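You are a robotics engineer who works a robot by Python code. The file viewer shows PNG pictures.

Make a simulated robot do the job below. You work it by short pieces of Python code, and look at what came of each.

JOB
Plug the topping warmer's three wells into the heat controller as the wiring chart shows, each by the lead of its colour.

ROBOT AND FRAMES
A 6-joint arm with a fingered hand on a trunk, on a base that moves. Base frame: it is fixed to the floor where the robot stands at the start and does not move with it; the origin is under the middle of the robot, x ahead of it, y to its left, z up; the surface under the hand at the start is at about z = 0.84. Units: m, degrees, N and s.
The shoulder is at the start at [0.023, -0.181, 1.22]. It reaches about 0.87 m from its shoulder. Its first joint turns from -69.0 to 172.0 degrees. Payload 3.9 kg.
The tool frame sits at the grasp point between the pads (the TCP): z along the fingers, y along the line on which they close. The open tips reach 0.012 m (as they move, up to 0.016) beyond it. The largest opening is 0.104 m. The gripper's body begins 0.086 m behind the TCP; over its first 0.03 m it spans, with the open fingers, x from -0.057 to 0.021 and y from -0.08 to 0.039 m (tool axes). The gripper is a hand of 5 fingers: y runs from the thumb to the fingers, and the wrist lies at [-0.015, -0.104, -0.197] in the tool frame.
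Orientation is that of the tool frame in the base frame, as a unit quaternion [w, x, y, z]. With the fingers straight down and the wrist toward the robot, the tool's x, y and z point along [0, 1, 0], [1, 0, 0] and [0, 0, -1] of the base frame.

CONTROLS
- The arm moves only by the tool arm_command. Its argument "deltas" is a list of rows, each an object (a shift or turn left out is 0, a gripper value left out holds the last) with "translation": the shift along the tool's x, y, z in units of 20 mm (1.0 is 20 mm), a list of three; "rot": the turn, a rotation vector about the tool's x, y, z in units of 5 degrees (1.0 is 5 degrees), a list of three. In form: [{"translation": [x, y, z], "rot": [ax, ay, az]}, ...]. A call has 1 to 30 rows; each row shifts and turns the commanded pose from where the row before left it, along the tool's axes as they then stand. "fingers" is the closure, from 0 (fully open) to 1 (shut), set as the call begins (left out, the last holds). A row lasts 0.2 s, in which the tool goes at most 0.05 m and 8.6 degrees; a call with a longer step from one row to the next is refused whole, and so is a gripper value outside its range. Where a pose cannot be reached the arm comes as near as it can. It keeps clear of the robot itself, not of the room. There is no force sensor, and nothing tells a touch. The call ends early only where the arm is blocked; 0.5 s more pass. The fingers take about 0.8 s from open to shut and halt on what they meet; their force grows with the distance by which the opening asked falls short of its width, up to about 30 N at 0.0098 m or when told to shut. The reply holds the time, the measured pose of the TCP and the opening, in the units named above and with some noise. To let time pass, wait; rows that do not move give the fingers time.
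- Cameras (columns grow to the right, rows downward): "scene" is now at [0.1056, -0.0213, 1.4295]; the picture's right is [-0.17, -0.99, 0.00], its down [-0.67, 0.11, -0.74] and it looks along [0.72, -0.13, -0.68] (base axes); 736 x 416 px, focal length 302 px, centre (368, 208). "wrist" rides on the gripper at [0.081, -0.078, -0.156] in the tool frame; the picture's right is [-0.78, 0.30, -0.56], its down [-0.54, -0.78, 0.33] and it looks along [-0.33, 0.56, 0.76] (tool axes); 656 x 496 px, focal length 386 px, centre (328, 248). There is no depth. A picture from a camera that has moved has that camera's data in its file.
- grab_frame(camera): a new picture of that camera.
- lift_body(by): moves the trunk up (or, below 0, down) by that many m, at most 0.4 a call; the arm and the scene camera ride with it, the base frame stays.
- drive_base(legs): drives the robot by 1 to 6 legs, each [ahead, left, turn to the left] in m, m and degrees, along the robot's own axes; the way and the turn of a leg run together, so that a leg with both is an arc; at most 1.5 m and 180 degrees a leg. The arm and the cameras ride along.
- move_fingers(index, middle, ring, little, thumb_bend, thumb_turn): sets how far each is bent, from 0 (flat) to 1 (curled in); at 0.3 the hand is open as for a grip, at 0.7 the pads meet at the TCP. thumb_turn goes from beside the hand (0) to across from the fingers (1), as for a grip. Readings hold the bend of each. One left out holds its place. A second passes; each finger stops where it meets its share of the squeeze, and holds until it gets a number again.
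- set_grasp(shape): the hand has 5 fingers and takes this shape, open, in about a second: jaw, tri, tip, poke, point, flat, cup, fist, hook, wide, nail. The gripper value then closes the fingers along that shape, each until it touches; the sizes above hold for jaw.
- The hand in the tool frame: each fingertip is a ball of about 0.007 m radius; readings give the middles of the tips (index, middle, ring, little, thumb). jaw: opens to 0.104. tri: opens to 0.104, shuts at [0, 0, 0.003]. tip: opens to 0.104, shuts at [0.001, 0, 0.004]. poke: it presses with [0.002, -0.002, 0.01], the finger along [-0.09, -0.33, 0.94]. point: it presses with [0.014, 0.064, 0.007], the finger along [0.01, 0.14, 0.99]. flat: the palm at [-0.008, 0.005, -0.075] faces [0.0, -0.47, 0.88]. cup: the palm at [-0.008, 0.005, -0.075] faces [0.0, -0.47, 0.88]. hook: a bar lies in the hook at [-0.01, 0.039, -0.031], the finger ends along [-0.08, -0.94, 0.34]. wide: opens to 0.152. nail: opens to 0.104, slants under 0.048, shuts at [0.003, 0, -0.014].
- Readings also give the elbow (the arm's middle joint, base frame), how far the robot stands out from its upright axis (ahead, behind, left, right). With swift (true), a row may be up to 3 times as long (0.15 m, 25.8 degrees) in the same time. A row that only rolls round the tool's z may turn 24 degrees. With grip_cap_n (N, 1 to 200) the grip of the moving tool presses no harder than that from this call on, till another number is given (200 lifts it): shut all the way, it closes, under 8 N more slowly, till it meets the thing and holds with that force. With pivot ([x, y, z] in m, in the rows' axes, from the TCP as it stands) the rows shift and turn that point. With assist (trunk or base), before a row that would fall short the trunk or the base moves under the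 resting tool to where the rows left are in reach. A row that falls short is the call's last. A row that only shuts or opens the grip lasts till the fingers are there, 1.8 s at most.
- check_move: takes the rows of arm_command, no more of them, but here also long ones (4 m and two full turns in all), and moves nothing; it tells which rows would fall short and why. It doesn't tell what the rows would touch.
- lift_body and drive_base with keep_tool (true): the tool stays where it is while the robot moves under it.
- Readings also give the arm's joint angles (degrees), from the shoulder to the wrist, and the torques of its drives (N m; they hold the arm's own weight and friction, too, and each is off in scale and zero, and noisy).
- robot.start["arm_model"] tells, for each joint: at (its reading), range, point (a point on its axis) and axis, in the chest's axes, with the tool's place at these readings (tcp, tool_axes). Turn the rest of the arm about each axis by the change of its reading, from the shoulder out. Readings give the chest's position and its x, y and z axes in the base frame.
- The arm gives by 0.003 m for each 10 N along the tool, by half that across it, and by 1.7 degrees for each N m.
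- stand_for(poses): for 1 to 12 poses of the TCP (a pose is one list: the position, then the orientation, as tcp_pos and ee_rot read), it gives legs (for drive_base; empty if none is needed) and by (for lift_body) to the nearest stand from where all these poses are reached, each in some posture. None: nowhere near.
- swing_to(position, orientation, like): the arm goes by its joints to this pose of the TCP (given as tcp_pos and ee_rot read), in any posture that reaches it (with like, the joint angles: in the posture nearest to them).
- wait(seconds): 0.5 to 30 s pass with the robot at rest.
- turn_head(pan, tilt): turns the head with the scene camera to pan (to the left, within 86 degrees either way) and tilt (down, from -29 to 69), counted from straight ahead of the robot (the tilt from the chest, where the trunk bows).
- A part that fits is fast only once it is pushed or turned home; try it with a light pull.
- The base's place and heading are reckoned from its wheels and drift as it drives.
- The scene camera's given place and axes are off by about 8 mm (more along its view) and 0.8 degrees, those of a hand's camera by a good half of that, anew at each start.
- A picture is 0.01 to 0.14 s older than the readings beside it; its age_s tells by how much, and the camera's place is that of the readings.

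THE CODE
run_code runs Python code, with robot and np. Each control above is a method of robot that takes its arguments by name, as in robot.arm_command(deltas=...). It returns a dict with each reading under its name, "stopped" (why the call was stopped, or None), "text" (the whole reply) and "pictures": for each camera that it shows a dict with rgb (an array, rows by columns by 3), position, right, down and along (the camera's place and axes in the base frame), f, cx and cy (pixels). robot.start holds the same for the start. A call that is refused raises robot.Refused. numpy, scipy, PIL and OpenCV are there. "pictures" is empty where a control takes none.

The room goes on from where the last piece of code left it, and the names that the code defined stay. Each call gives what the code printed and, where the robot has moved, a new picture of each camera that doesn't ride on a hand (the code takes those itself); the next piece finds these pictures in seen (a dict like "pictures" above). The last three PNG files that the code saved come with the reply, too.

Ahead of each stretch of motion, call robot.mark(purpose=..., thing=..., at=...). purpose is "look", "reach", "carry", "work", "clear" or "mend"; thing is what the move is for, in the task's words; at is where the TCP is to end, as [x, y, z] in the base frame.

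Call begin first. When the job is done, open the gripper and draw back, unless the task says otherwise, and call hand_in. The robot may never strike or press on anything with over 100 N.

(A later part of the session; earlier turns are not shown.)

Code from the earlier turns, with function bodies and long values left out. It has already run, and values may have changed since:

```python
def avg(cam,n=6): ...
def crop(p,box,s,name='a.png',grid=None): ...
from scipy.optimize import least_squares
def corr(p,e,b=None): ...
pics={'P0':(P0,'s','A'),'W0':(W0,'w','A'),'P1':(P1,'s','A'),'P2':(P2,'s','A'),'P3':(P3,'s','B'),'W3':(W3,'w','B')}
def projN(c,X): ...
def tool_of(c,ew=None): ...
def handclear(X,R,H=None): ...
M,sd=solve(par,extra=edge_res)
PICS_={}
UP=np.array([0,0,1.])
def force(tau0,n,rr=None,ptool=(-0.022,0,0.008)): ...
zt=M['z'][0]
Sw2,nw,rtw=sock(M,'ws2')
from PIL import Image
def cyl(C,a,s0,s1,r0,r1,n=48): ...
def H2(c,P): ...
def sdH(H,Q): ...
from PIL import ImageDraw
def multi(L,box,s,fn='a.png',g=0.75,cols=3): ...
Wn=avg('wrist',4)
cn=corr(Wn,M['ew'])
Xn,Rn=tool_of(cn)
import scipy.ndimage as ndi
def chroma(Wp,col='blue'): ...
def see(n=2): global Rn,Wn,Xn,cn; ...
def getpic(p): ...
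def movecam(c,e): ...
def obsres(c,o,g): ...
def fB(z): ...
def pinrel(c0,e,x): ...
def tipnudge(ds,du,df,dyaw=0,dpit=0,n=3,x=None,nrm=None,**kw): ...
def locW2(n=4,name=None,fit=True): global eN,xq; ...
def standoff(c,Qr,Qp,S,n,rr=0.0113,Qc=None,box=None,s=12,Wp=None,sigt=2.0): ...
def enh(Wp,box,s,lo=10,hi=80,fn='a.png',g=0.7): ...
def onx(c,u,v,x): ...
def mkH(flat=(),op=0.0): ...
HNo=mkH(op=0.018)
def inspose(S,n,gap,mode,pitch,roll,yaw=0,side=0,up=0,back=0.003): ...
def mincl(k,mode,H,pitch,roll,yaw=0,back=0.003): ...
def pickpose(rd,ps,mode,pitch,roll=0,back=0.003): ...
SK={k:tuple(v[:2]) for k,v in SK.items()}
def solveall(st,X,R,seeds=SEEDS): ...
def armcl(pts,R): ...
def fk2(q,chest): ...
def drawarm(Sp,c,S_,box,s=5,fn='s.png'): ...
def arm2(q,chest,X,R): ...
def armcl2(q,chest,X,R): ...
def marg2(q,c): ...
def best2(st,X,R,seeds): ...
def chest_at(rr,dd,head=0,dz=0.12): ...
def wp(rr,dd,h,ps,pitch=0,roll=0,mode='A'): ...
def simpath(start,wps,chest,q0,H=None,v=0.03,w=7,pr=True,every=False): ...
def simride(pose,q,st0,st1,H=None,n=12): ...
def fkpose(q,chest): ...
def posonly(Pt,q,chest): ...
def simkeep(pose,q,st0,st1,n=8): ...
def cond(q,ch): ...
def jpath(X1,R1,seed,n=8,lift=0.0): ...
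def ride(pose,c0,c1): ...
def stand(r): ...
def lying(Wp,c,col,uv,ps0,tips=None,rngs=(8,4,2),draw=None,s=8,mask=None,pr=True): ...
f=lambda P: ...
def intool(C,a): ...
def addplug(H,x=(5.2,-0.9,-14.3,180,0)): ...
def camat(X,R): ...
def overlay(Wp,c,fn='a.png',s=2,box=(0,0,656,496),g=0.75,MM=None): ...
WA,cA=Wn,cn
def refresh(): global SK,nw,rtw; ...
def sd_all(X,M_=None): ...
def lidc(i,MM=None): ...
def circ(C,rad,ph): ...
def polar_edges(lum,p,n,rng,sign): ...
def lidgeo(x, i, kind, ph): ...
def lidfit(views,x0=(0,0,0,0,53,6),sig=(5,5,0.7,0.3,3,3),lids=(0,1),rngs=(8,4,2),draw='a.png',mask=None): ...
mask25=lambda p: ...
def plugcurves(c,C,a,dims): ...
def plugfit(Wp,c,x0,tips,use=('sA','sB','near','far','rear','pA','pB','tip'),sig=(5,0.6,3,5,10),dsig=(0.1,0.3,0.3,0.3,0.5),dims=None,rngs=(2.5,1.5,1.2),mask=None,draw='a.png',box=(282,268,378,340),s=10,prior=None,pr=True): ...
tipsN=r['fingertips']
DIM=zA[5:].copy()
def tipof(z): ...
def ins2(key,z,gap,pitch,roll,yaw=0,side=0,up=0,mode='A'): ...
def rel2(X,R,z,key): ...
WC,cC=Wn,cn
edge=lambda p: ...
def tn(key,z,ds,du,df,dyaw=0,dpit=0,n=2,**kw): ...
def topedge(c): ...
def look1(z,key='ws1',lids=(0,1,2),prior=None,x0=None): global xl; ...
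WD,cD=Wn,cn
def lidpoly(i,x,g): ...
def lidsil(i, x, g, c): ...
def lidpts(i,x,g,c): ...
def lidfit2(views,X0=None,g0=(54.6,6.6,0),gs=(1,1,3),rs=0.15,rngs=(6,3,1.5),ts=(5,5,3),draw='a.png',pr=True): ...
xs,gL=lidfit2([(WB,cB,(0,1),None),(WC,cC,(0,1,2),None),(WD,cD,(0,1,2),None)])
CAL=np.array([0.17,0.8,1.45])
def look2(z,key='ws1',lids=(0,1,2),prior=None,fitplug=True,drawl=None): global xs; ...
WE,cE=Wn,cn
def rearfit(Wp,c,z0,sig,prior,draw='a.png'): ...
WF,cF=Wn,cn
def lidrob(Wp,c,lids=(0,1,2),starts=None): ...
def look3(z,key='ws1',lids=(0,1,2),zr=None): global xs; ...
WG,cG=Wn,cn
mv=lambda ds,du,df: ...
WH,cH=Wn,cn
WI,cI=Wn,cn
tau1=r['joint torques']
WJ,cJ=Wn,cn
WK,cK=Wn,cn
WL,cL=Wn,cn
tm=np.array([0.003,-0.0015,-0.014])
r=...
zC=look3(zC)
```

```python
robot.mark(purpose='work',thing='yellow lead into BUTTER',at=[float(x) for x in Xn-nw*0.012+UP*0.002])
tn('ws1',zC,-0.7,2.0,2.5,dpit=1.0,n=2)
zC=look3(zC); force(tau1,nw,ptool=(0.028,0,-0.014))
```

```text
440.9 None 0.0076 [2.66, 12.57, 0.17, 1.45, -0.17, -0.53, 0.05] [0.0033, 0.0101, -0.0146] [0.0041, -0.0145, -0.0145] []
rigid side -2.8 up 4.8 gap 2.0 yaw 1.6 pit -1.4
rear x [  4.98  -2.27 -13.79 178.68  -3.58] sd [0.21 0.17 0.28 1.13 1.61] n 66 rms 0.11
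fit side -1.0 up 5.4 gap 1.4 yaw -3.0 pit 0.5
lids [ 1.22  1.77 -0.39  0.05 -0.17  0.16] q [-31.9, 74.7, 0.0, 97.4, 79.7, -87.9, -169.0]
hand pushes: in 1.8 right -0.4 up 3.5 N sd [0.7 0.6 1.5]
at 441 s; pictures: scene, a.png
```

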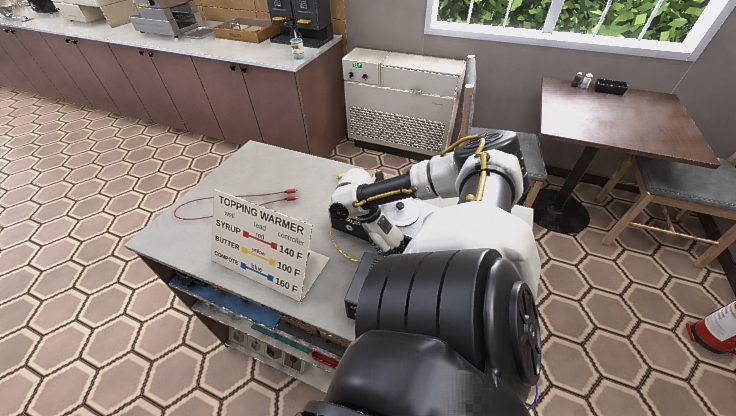

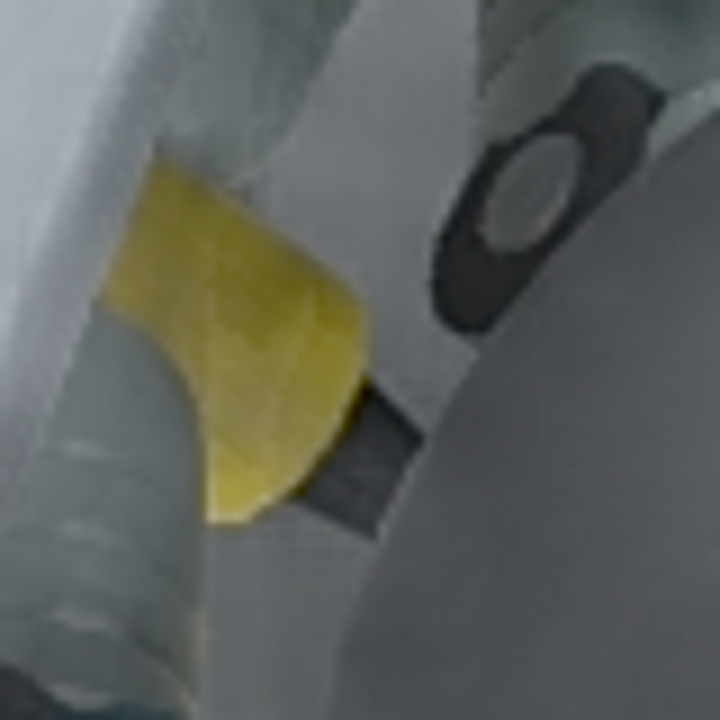

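```python
tau2=r['joint torques']
r=robot.arm_command(deltas=[mv(0,-1.3,0.5),mv(0,-1.2,1.0),mv(0,0,1.5),mv(0,0,1.5)]); print(r['time_s'],r['joint torques'],r['fingertips'])
zC=look3(zC); force(tau1,nw,ptool=(0.028,0,-0.014))
```

```text
441.9 [3.24, 13.6, 0.23, 0.52, -0.95, -0.62, 0.06] [[0.0024, 0.0093, -0.0132], [-0.0092, -0.0019, -0.0575], [-0.025, -0.0038, -0.0648], [-0.0371, -0.0054, -0.0709], [0.0041, -0.0145, -0.0145]]
rigid side -2.7 up 1.5 gap -1.0 yaw 1.4 pit -1.2
rear x [  4.75  -2.17 -13.9  179.13  -6.39] sd [0.22 0.18 0.27 1.38 1.87] n 54 rms 0.09
fit side -0.8 up 3.4 gap -1.4 yaw -3.1 pit 3.6
lids [ 1.52  1.24  0.58  0.08 -0.44  0.23] q [-30.2, 72.7, 0.0, 96.2, 77.7, -89.5, -169.8]
hand pushes: in 4.8 right -1.1 up 4.3 N sd [0.7 0.6 1.4]
at 442 s; pictures: scene, a.png
```

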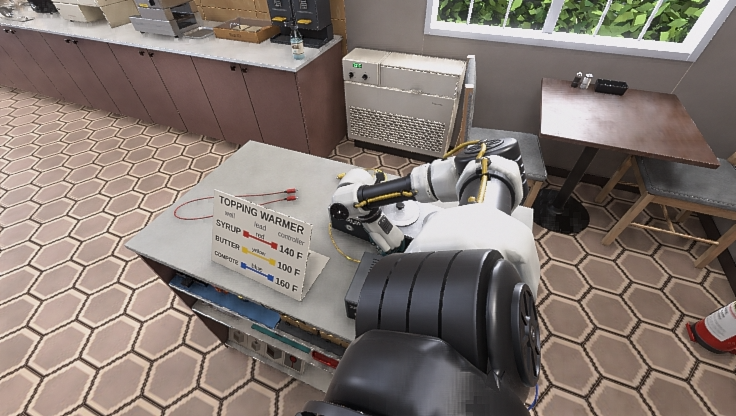

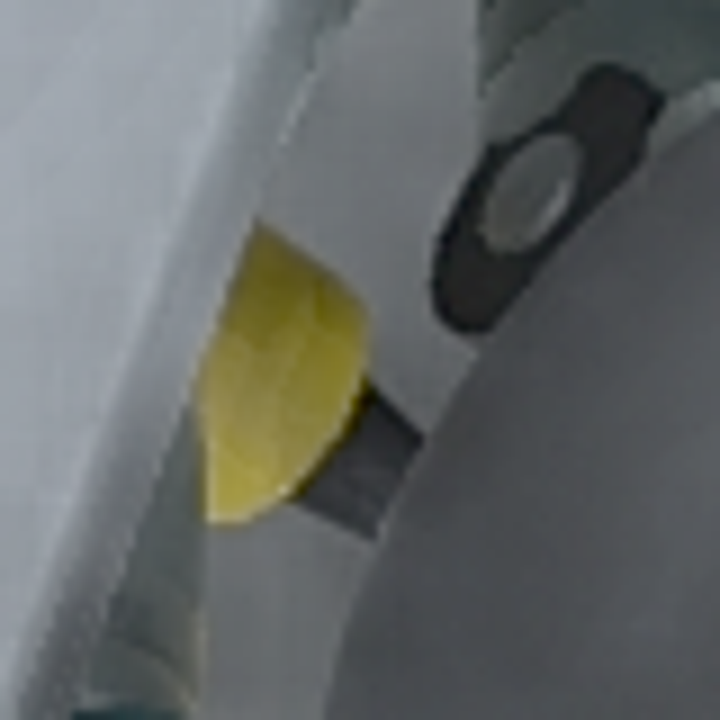

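```python
r=robot.arm_command(deltas=[mv(0.1,0.3,1.3),mv(0.1,0.3,1.3),mv(0.1,0.3,1.4)]); print(r['time_s'],r['joint torques'],r['fingertips'])
zC=look3(zC); force(tau1,nw,ptool=(0.028,0,-0.014))
```

```text
442.7 [3.28, 15.45, 0.27, -0.39, -1.6, -0.62, 0.07] [[0.0024, 0.0093, -0.0132], [-0.0092, -0.0019, -0.0575], [-0.025, -0.0038, -0.0648], [-0.0371, -0.0054, -0.0709], [0.0033, -0.0139, -0.0149]]
rigid side -2.5 up 2.9 gap -3.2 yaw 1.3 pit -1.1
rear x [  3.92  -2.16 -13.94 180.78  -7.57] sd [0.23 0.18 0.28 1.45 1.87] n 52 rms 0.11
fit side -1.2 up 5.4 gap -2.8 yaw -1.8 pit 5.1
lids [ 0.7   0.82  0.33  0.12 -0.29  0.2 ] q [-30.4, 73.2, 0.0, 95.7, 78.3, -89.2, -170.2]
hand pushes: in 7.4 right -1.9 up 4.9 N sd [0.7 0.6 1.4]
at 443 s; pictures: scene, a.png
```

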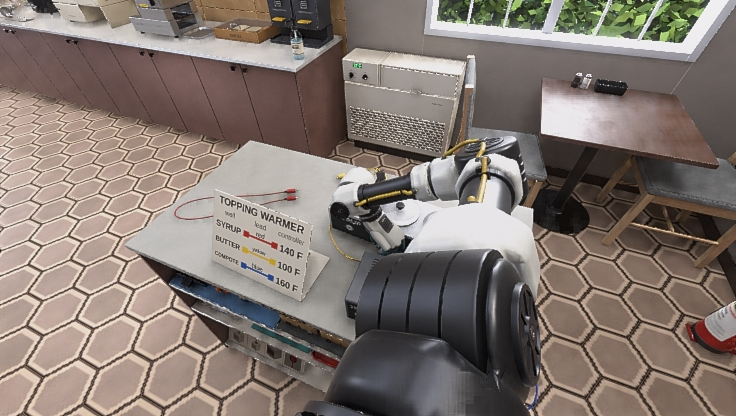

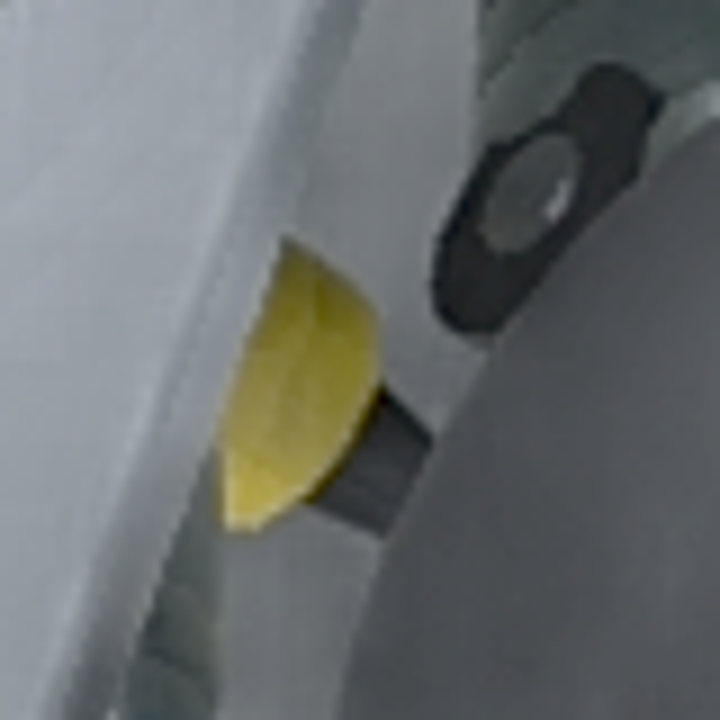

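```python
zPinch=np.r_[3.0-23.75,-2,-14,180,0,DIM]
tn('ws1',zPinch,0.3,1.0,4.0,dpit=2.5,n=4,fingers=1.0,grip_cap_n=16)
zC=look3(zC); force(tau1,nw,ptool=(0.028,0,-0.014))
```

```text
444.1 None 0.0076 [3.77, 15.95, 0.11, -1.34, -2.7, -0.72, 0.16] [0.0024, 0.0093, -0.0132] [0.0021, -0.0126, -0.0149] []
rigid side -1.5 up 6.0 gap -6.3 yaw 1.1 pit 1.2
rear x [  2.61  -2.2  -13.83 182.63   1.35] sd [0.18 0.17 0.27 0.82 1.09] n 65 rms 0.09
fit side -1.6 up 4.9 gap -4.6 yaw 1.1 pit -1.2
lids [ 1.56  0.29  1.16  0.15 -0.23  0.3 ] q [-31.7, 73.9, 0.0, 96.8, 77.0, -88.3, -167.8]
hand pushes: in 11.4 right -3.2 up 6.2 N sd [0.7 0.6 1.4]
at 444 s; pictures: scene, a.png
```

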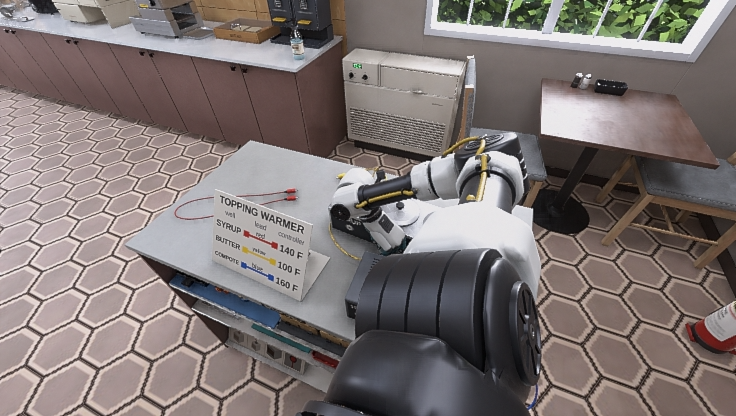

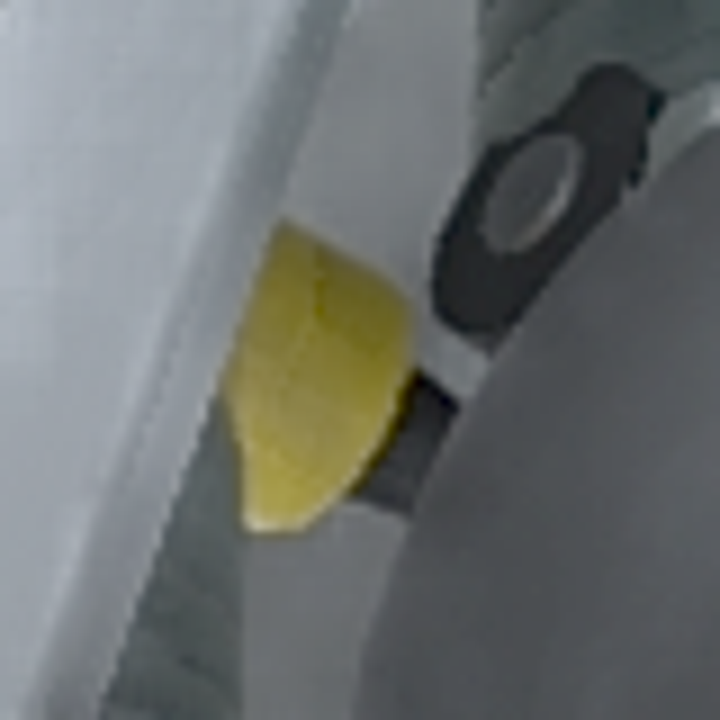

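```python
tn('ws1',zPinch,0.3,-0.8,4.0,dpit=2.0,n=4)
zC=look3(zC); force(tau1,nw,ptool=(0.028,0,-0.014)); multi([Wn],(260,200,500,470),4,'b.png',g=0.55)
```

```text
445.2 None 0.0075 [2.52, 16.96, 0.17, -2.12, -3.24, -1.09, 0.23] [0.0024, 0.0093, -0.0132] [0.0021, -0.0126, -0.0149] []
rigid side -1.4 up 5.8 gap -7.3 yaw 1.1 pit 3.2
rear x [  2.33  -2.01 -14.08 182.82  -0.13] sd [0.21 0.2  0.31 0.82 1.14] n 67 rms 0.09
fit side -1.3 up 5.4 gap -5.4 yaw 1.2 pit 2.4
lids [ 1.59  1.45  0.36  0.19 -0.24  0.25] q [-31.2, 72.5, 0.0, 97.4, 73.8, -89.5, -166.4]
hand pushes: in 14.0 right -2.4 up 6.8 N sd [0.7 0.6 1.4]
at 445 s; pictures: scene, a.png, b.png
```

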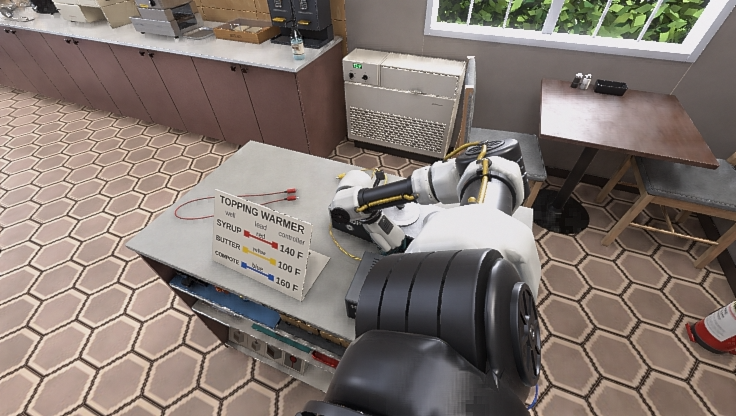

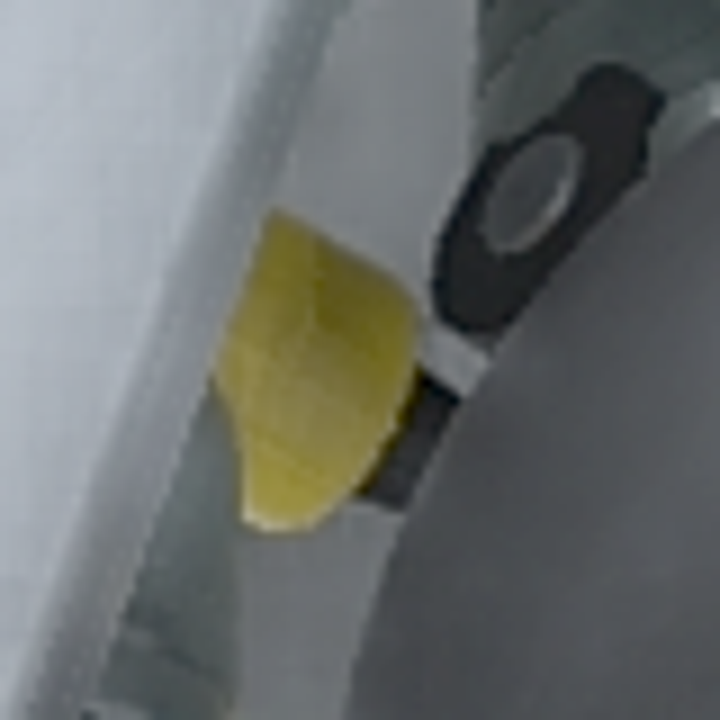

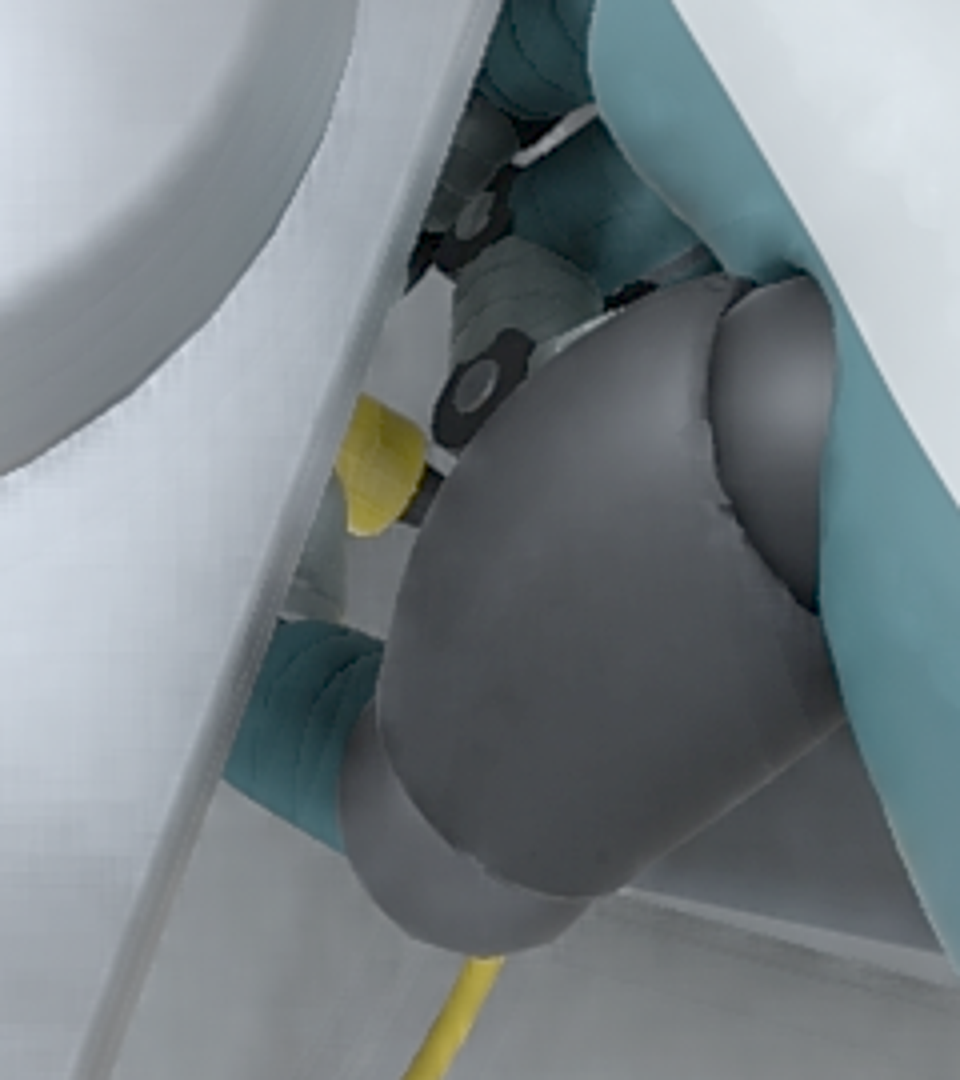

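```python
tn('ws1',zPinch,0.2,-0.5,3.5,n=3,fingers=1.0,grip_cap_n=19)
zC=look3(zC); force(tau1,nw,ptool=(0.028,0,-0.014))
```

```text
446.1 None 0.0074 [2.57, 17.91, 0.03, -2.12, -3.48, -1.14, 0.31] [0.0041, 0.0096, -0.0126] [0.0021, -0.0126, -0.0149] []
rigid side -1.3 up 5.3 gap -11.6 yaw 1.1 pit 3.2
rear x [  2.38  -2.27 -13.89 184.01   1.02] sd [0.18 0.18 0.27 0.88 1.2 ] n 53 rms 0.14
fit side -2.0 up 4.4 gap -9.7 yaw 2.5 pit 1.4
lids [ 2.44  0.35  0.8   0.09 -0.39  0.22] q [-30.9, 72.4, 0.0, 96.7, 73.8, -89.6, -167.1]
hand pushes: in 14.4 right -2.6 up 8.5 N sd [0.7 0.6 1.4]
at 446 s; pictures: scene, a.png
```

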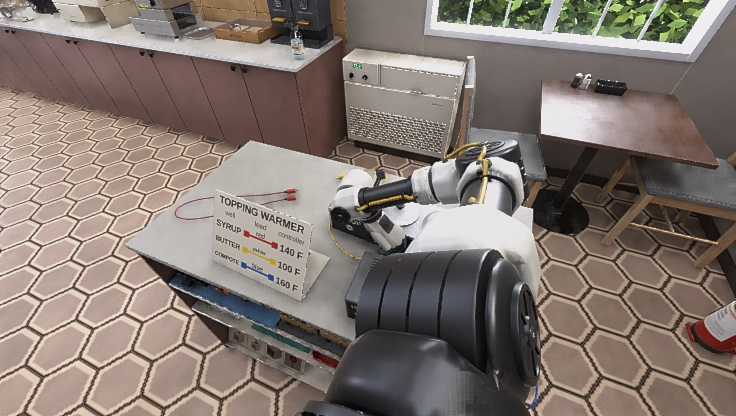

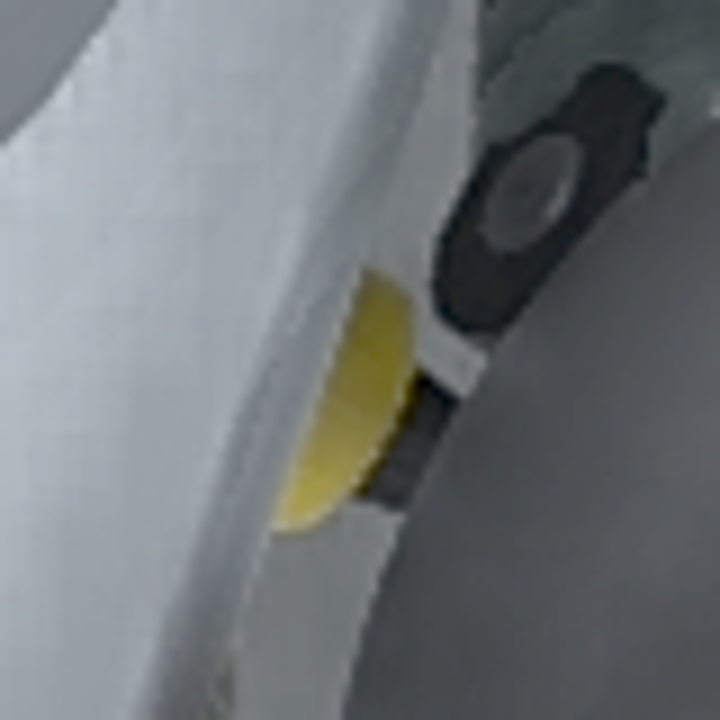

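```python
tn('ws1',zPinch,0,0,2.2,n=2)
zC=look3(zC); force(tau1,nw,ptool=(0.028,0,-0.014)); multi([Wn],(260,200,500,470),4,'b.png',g=0.55)
```

```text
446.7 None 0.007 [3.04, 18.86, 0.18, -3.08, -4.31, -1.22, 0.31] [0.003, 0.0098, -0.013] [0.0008, -0.0125, -0.0146] []
rigid side -1.0 up 5.3 gap -12.4 yaw 1.2 pit 3.2
rear x [  1.83  -2.16 -13.97 182.15   0.59] sd [0.19 0.19 0.28 1.27 1.43] n 41 rms 0.10
fit side -0.8 up 4.5 gap -9.9 yaw 0.7 pit 1.5
lids [ 1.51  1.95  0.81  0.09 -0.33  0.29] q [-30.8, 72.3, 0.0, 96.2, 73.8, -89.6, -167.6]
hand pushes: in 17.6 right -3.4 up 9.3 N sd [0.7 0.6 1.4]
at 447 s; pictures: scene, a.png, b.png
```

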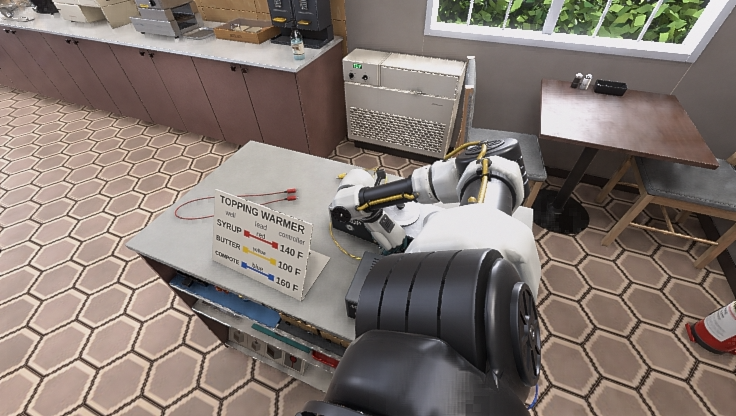

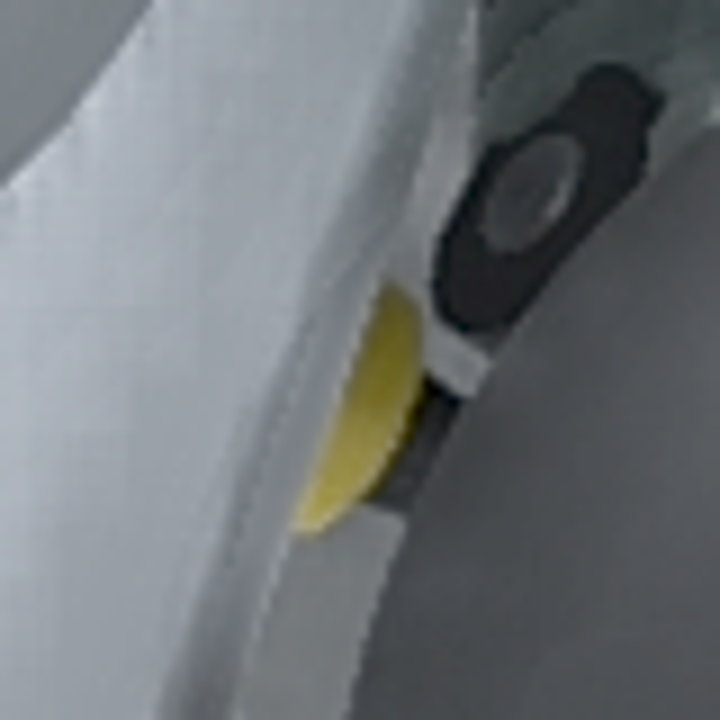

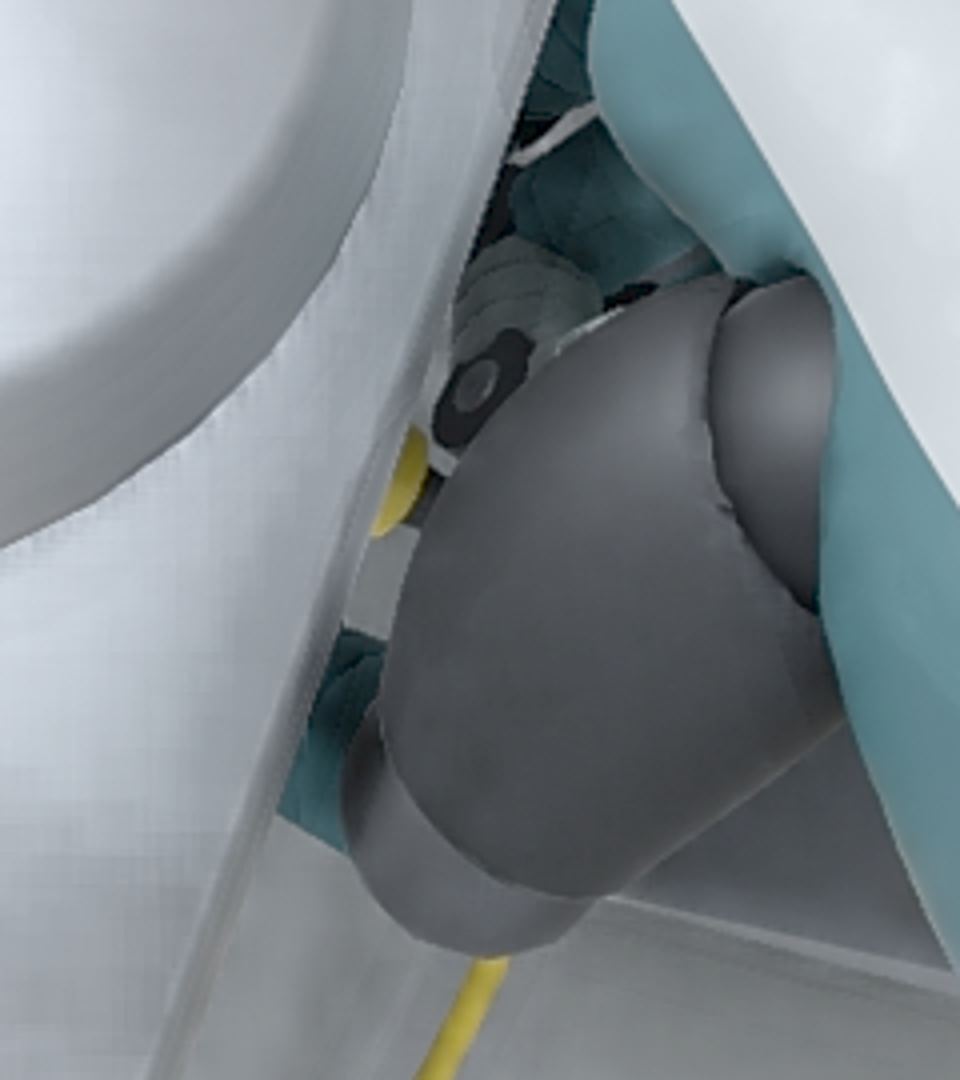

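```python
robot.mark(purpose='work',thing='yellow lead in BUTTER (light pull)',at=[float(x) for x in Xn+nw*0.004])
tn('ws1',zPinch,0,0,-16.0,n=4)
zC=look3(zC); force(tau1,nw,ptool=(0.028,0,-0.014))
```

```text
447.7 None 0.0072 [2.36, 11.15, 0.31, 2.76, 1.26, -0.59, -0.05] [0.0042, 0.0088, -0.0127] [0.0047, -0.0144, -0.0149] []
rigid side -1.4 up 5.1 gap -8.2 yaw 1.3 pit 3.6
rear x [  5.38  -2.57 -13.79 181.1   -4.46] sd [0.24 0.23 0.32 1.26 1.85] n 49 rms 0.11
fit side -0.9 up 6.3 gap -9.1 yaw -1.0 pit 6.7
lids [ 1.49  0.4  -0.38  0.05 -0.16  0.28] q [-31.7, 72.8, 0.0, 98.6, 73.4, -89.5, -165.0]
hand pushes: in -3.7 right 1.6 up 2.4 N sd [0.7 0.6 1.4]
at 448 s; pictures: scene, a.png
```

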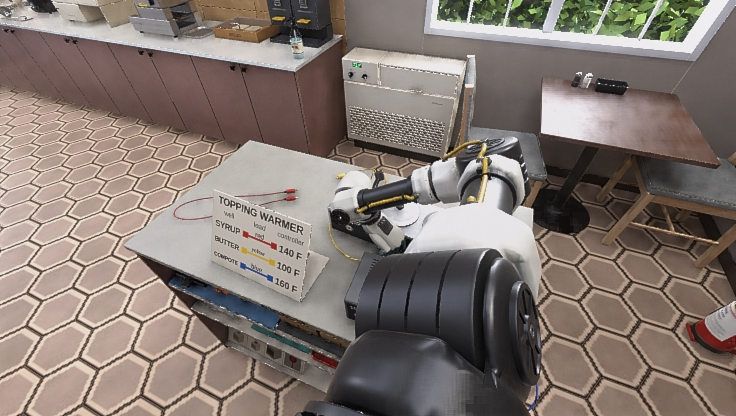

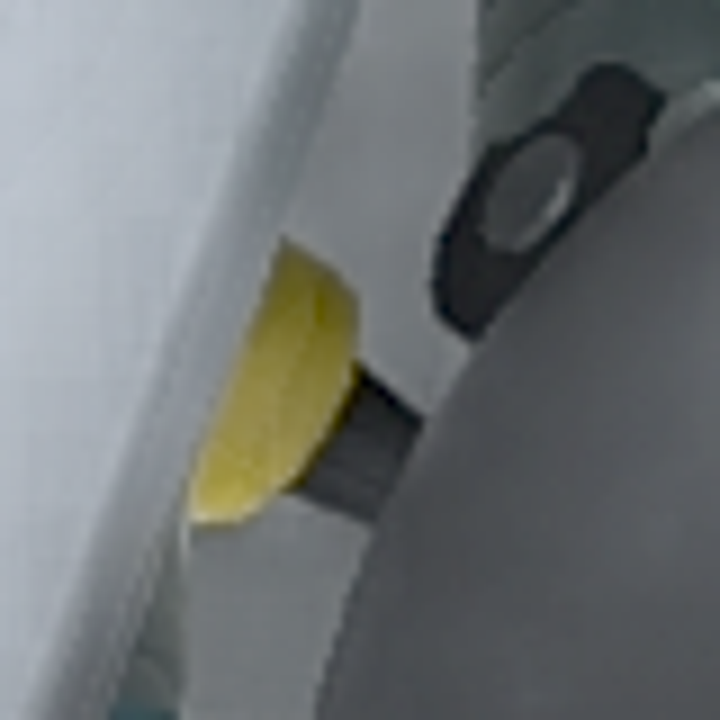

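```python
WN_,cN_=Wn,cn
tn('ws1',zPinch,0,0,-2.5,n=2)
zC=look3(zC); force(tau1,nw,ptool=(0.028,0,-0.014))
```

```text
448.6 None 0.0071 [2.38, 10.13, 0.21, 3.14, 1.56, -0.41, -0.1] [0.0042, 0.0088, -0.0127] [0.0062, -0.0135, -0.0148] []
rigid side -1.9 up 4.7 gap -5.1 yaw 1.3 pit 3.7
rear x [  7.    -2.7  -13.69 181.91  -8.85] sd [0.34 0.28 0.39 1.63 2.49] n 48 rms 0.13
fit side -1.5 up 7.7 gap -7.4 yaw -0.8 pit 11.3
lids [ 2.27 -0.42  0.39  0.16 -0.24  0.3 ] q [-31.4, 72.4, 0.0, 99.0, 73.1, -90.1, -164.6]
hand pushes: in -4.8 right 1.5 up 1.1 N sd [0.7 0.6 1.4]
at 449 s; pictures: scene, a.png
```

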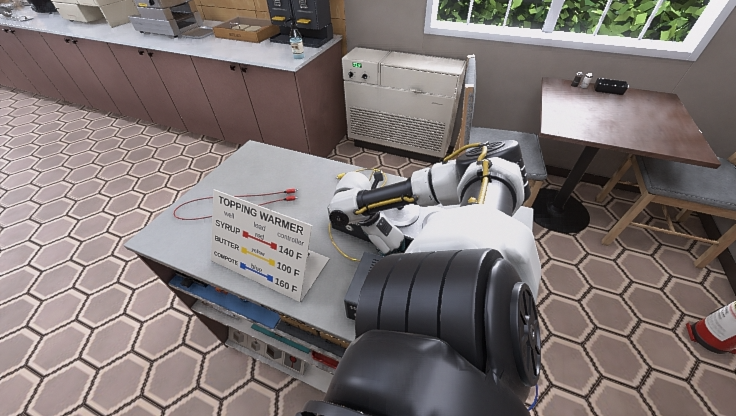

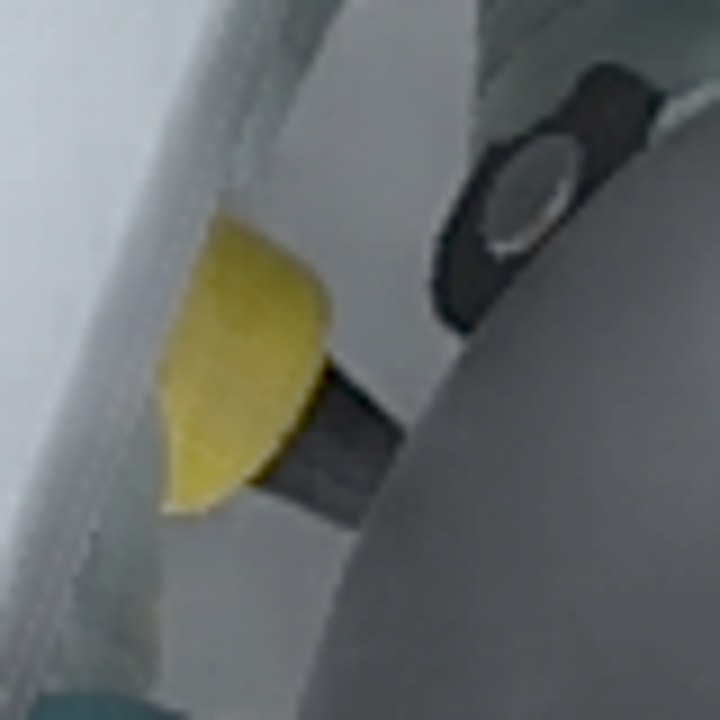

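```python
WO_,cO_=Wn,cn
def seatfit(Wp,c,x,key='ws1',off=(-1.2,4.7),g0=-9):
    S,n=SK[key]; o=x[:3]-CAL; ch=ndi.gaussian_filter(chroma(Wp,COL),0.4); mk=topedge(c); z=np.array([g0,off[0],off[1]],float)
    def hull_(z):
        C=S+(rtw*(z[1]+o[0])+UP*(z[2]+o[2])+n*(z[0]-o[1]+23.75))/1000; return H2(c,np.vstack([cyl(C,-n,-0.014,0.014,0.0067,0.0067),cyl(C,-n,-0.0134,0.0134,0.00728,0.00728)]))
    for rg in (5,3,1.5):
        H=hull_(z); Hh=np.vstack([H,H[:1]]); L=np.r_[0,np.cumsum(np.linalg.norm(np.diff(Hh,axis=0),axis=1))]; t=np.arange(0,L[-1],0.8)
        f=lambda t:np.c_[np.interp(t%L[-1],L,Hh[:,0]),np.interp(t%L[-1],L,Hh[:,1])]
        p=f(t); tg=f(t+1)-f(t-1); n_=np.c_[tg[:,1],-tg[:,0]]; n_/=np.linalg.norm(n_,axis=1)[:,None]; n_*=np.sign(((p-H.mean(0))*n_).sum(1))[:,None]
        ok=~mk(p+np.array([2.0,0.8]))&((p[:,0]>348.5)|(p[:,1]<315)); q,st=polar_edges(ch,p[ok],n_[ok],rg,-1); Q=q[st>3]
        s=least_squares(lambda z:np.r_[sdH(hull_(z),Q)/0.3,(z[1]-off[0])/1.0,(z[2]-off[1])/0.2],z+1e-3,loss='soft_l1'); z=s.x
    print('seated fit: gap %.2f side %.2f up %.2f'%tuple(z),'rms %.2f'%(0.3*np.sqrt(np.mean(s.fun[:-2]**2)))); return z
COL='yellow'
seatfit(WN_,cN_,lidrob(WN_,cN_)); seatfit(WO_,cO_,xs)
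robot.mark(purpose='work',thing='yellow lead into BUTTER (press home)',at=[float(x) for x in Xn-nw*0.006])
tn('ws1',zPinch,0,0,15.0,n=4)
zC=look3(zC); force(tau1,nw,ptool=(0.028,0,-0.014)); seatfit(Wn,cn,xs)
```

```text
seated fit: gap -10.43 side -2.43 up 4.65 rms 0.20
seated fit: gap -9.42 side -3.56 up 4.68 rms 0.21
449.8 None 0.0072 [3.26, 17.32, 0.24, -2.18, -3.53, -0.87, 0.24] [0.0038, 0.01, -0.0128] [0.0032, -0.0126, -0.0149] []
rigid side -1.4 up 5.2 gap -10.2 yaw 1.2 pit 3.2
rear x [  3.74  -2.53 -13.82 183.14  -2.63] sd [0.21 0.21 0.3  1.24 1.47] n 47 rms 0.12
fit side -1.8 up 5.7 gap -9.6 yaw 1.2 pit 4.9
lids [ 0.48  1.71  0.76  0.16 -0.21  0.27] q [-30.4, 71.9, 0.0, 96.5, 73.3, -90.2, -167.3]
hand pushes: in 14.9 right -3.5 up 6.9 N sd [0.7 0.6 1.4]
seated fit: gap -10.49 side -1.81 up 4.65 rms 0.18
at 450 s; pictures: scene, a.png
```

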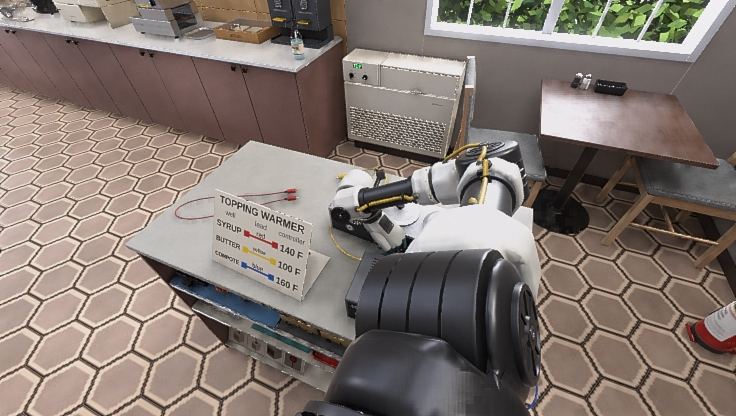

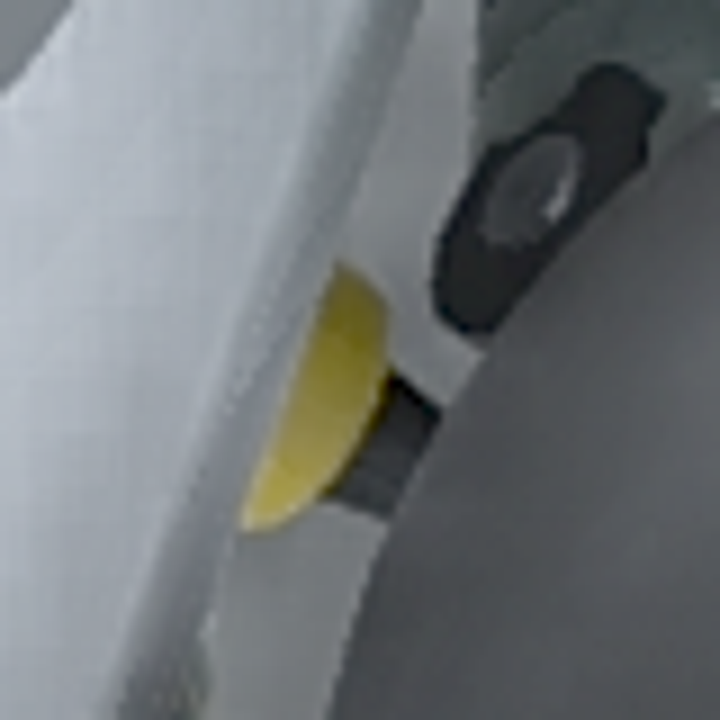

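```python
WS,cS_,xS=Wn,cn,xs.copy(); rS=r
print(M['ew'])
print(robot.start['fingertips'])
p=pics['W0'][0]; c=corr(p,M['ew']); X,R=tool_of(c)
def balls(p,c,tips,box,s,fn,rad=0.007,ii=(0,4)):
    X,R=tool_of(c); im=Image.fromarray((255*(p['rgb']/255.)**0.7).astype(np.uint8)).crop(box).resize(((box[2]-box[0])*s,(box[3]-box[1])*s),Image.BICUBIC); d=ImageDraw.Draw(im)
    for i in ii:
        P=X+R@np.array(tips[i]); v=P-c['position']; v/=np.linalg.norm(v); e1=np.cross(v,[0.3,0.5,0.8]); e1/=np.linalg.norm(e1); e2=np.cross(v,e1); ph=np.linspace(0,2*np.pi,40)
        d.line([tuple(x) for x in (projN(c,P+rad*(np.outer(np.cos(ph),e1)+np.outer(np.sin(ph),e2)))-np.array(box[:2]))*s],fill='red')
    im.save(fn)
balls(p,c,robot.start['fingertips'],(230,170,430,480),4,'a.png')
balls(WA,cA,tipsN,(290,240,390,360),8,'b.png')
```

```text
[ 0.0017  0.0035 -0.0002  0.0276  0.1715  0.0166]
[[0.0062, 0.058, 0.0028], [-0.0105, 0.0591, 0.0041], [-0.0279, 0.0596, -0.0001], [-0.0433, 0.0574, -0.0187], [-0.0004, -0.0592, 0.0017]]
at 450 s; pictures: a.png, b.png
```

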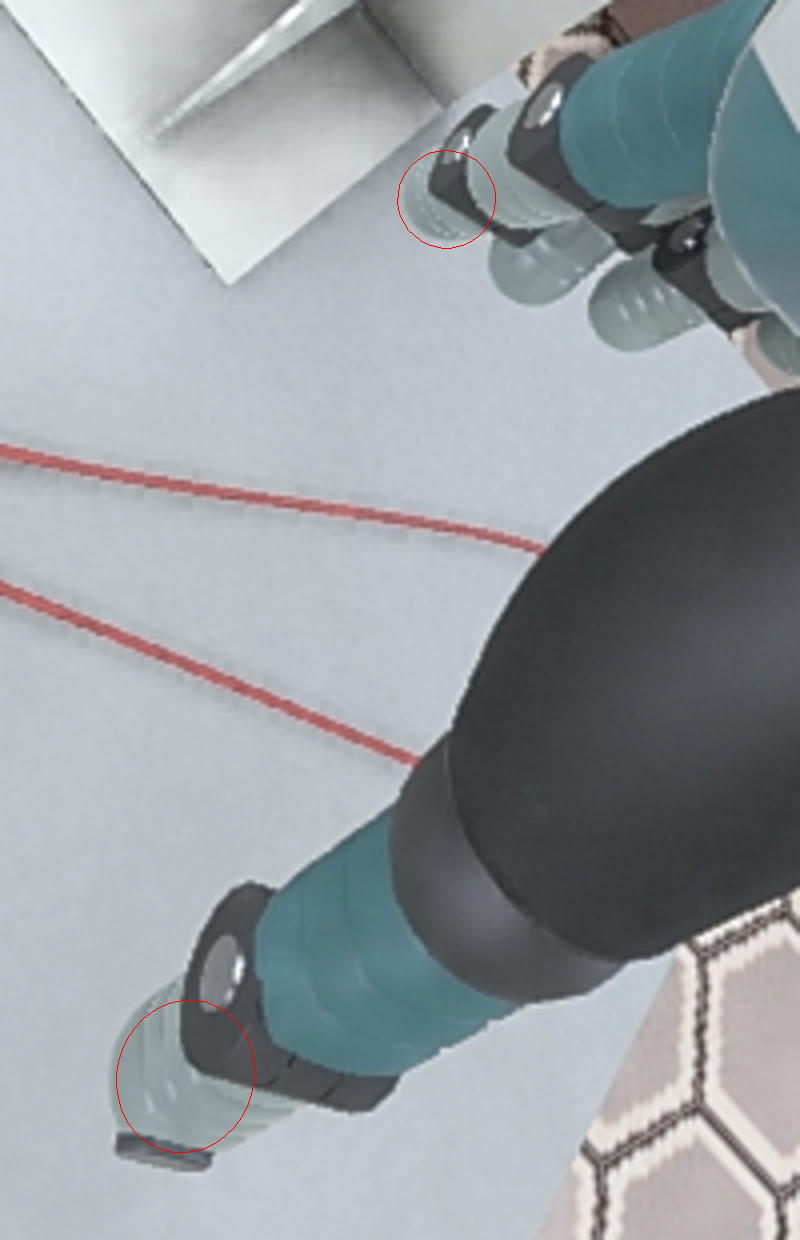

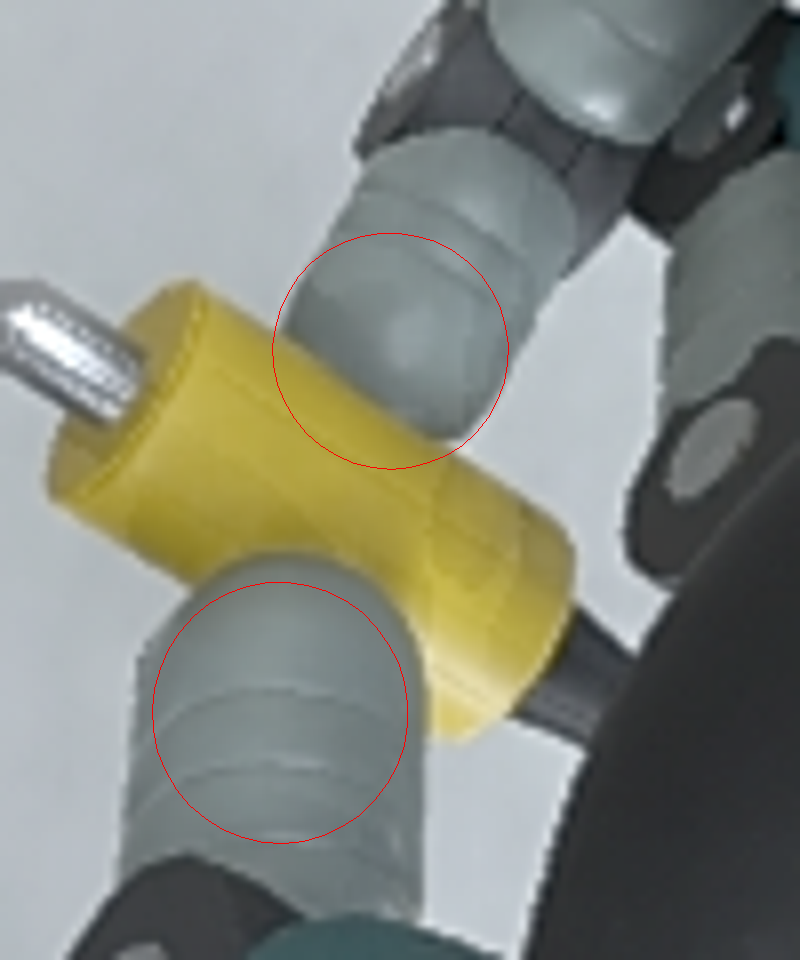

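```python
robot.mark(purpose='clear',thing='yellow lead (BUTTER plug)',at=[float(x) for x in Xn+nw*0.003])
tn('ws1',zPinch,0,0,-9.5,n=3)
r=robot.arm_command(deltas=[{},{}],fingers=0.74,grip_cap_n=12); print(r['time_s'],r['opening'],r['fingertips'])
see(4); xs=lidrob(Wn,cn); seatfit(Wn,cn,xs); multi([Wn],(260,200,500,470),4,'a.png',g=0.55)
o=xs[:3]-CAL; Xtrue=Xn-(rtw*o[0]-nw*o[1]+UP*o[2])/1000
h=handclear(Xtrue,Rn,HNo); print(sorted([(v[1],k,v[0]) for k,v in h.items()])[:5])
S0=avg('scene',4); crop(S0,(280,130,480,280),6,'s.png')
```

```text
450.7 None 0.0073 [2.57, 12.44, 0.2, 2.03, 0.4, -0.32, -0.03] [0.0038, 0.01, -0.0128] [0.0051, -0.0133, -0.0153] []
452.0 0.0277 [[0.002, 0.021, -0.0138], [-0.0093, -0.0045, -0.0477], [-0.0257, -0.0071, -0.0559], [-0.0369, -0.0083, -0.0639], [0.0023, -0.0221, -0.0149]]
seated fit: gap -11.09 side -3.29 up 4.68 rms 0.20
[(3, 'thumb', 'warmer'), (5, 'little', 'ctrl'), (7, 'palm', 'ctrl'), (9, 'index', 'warmer'), (18, 'ring', 'ctrl')]
at 452 s; pictures: scene, a.png, s.png
```

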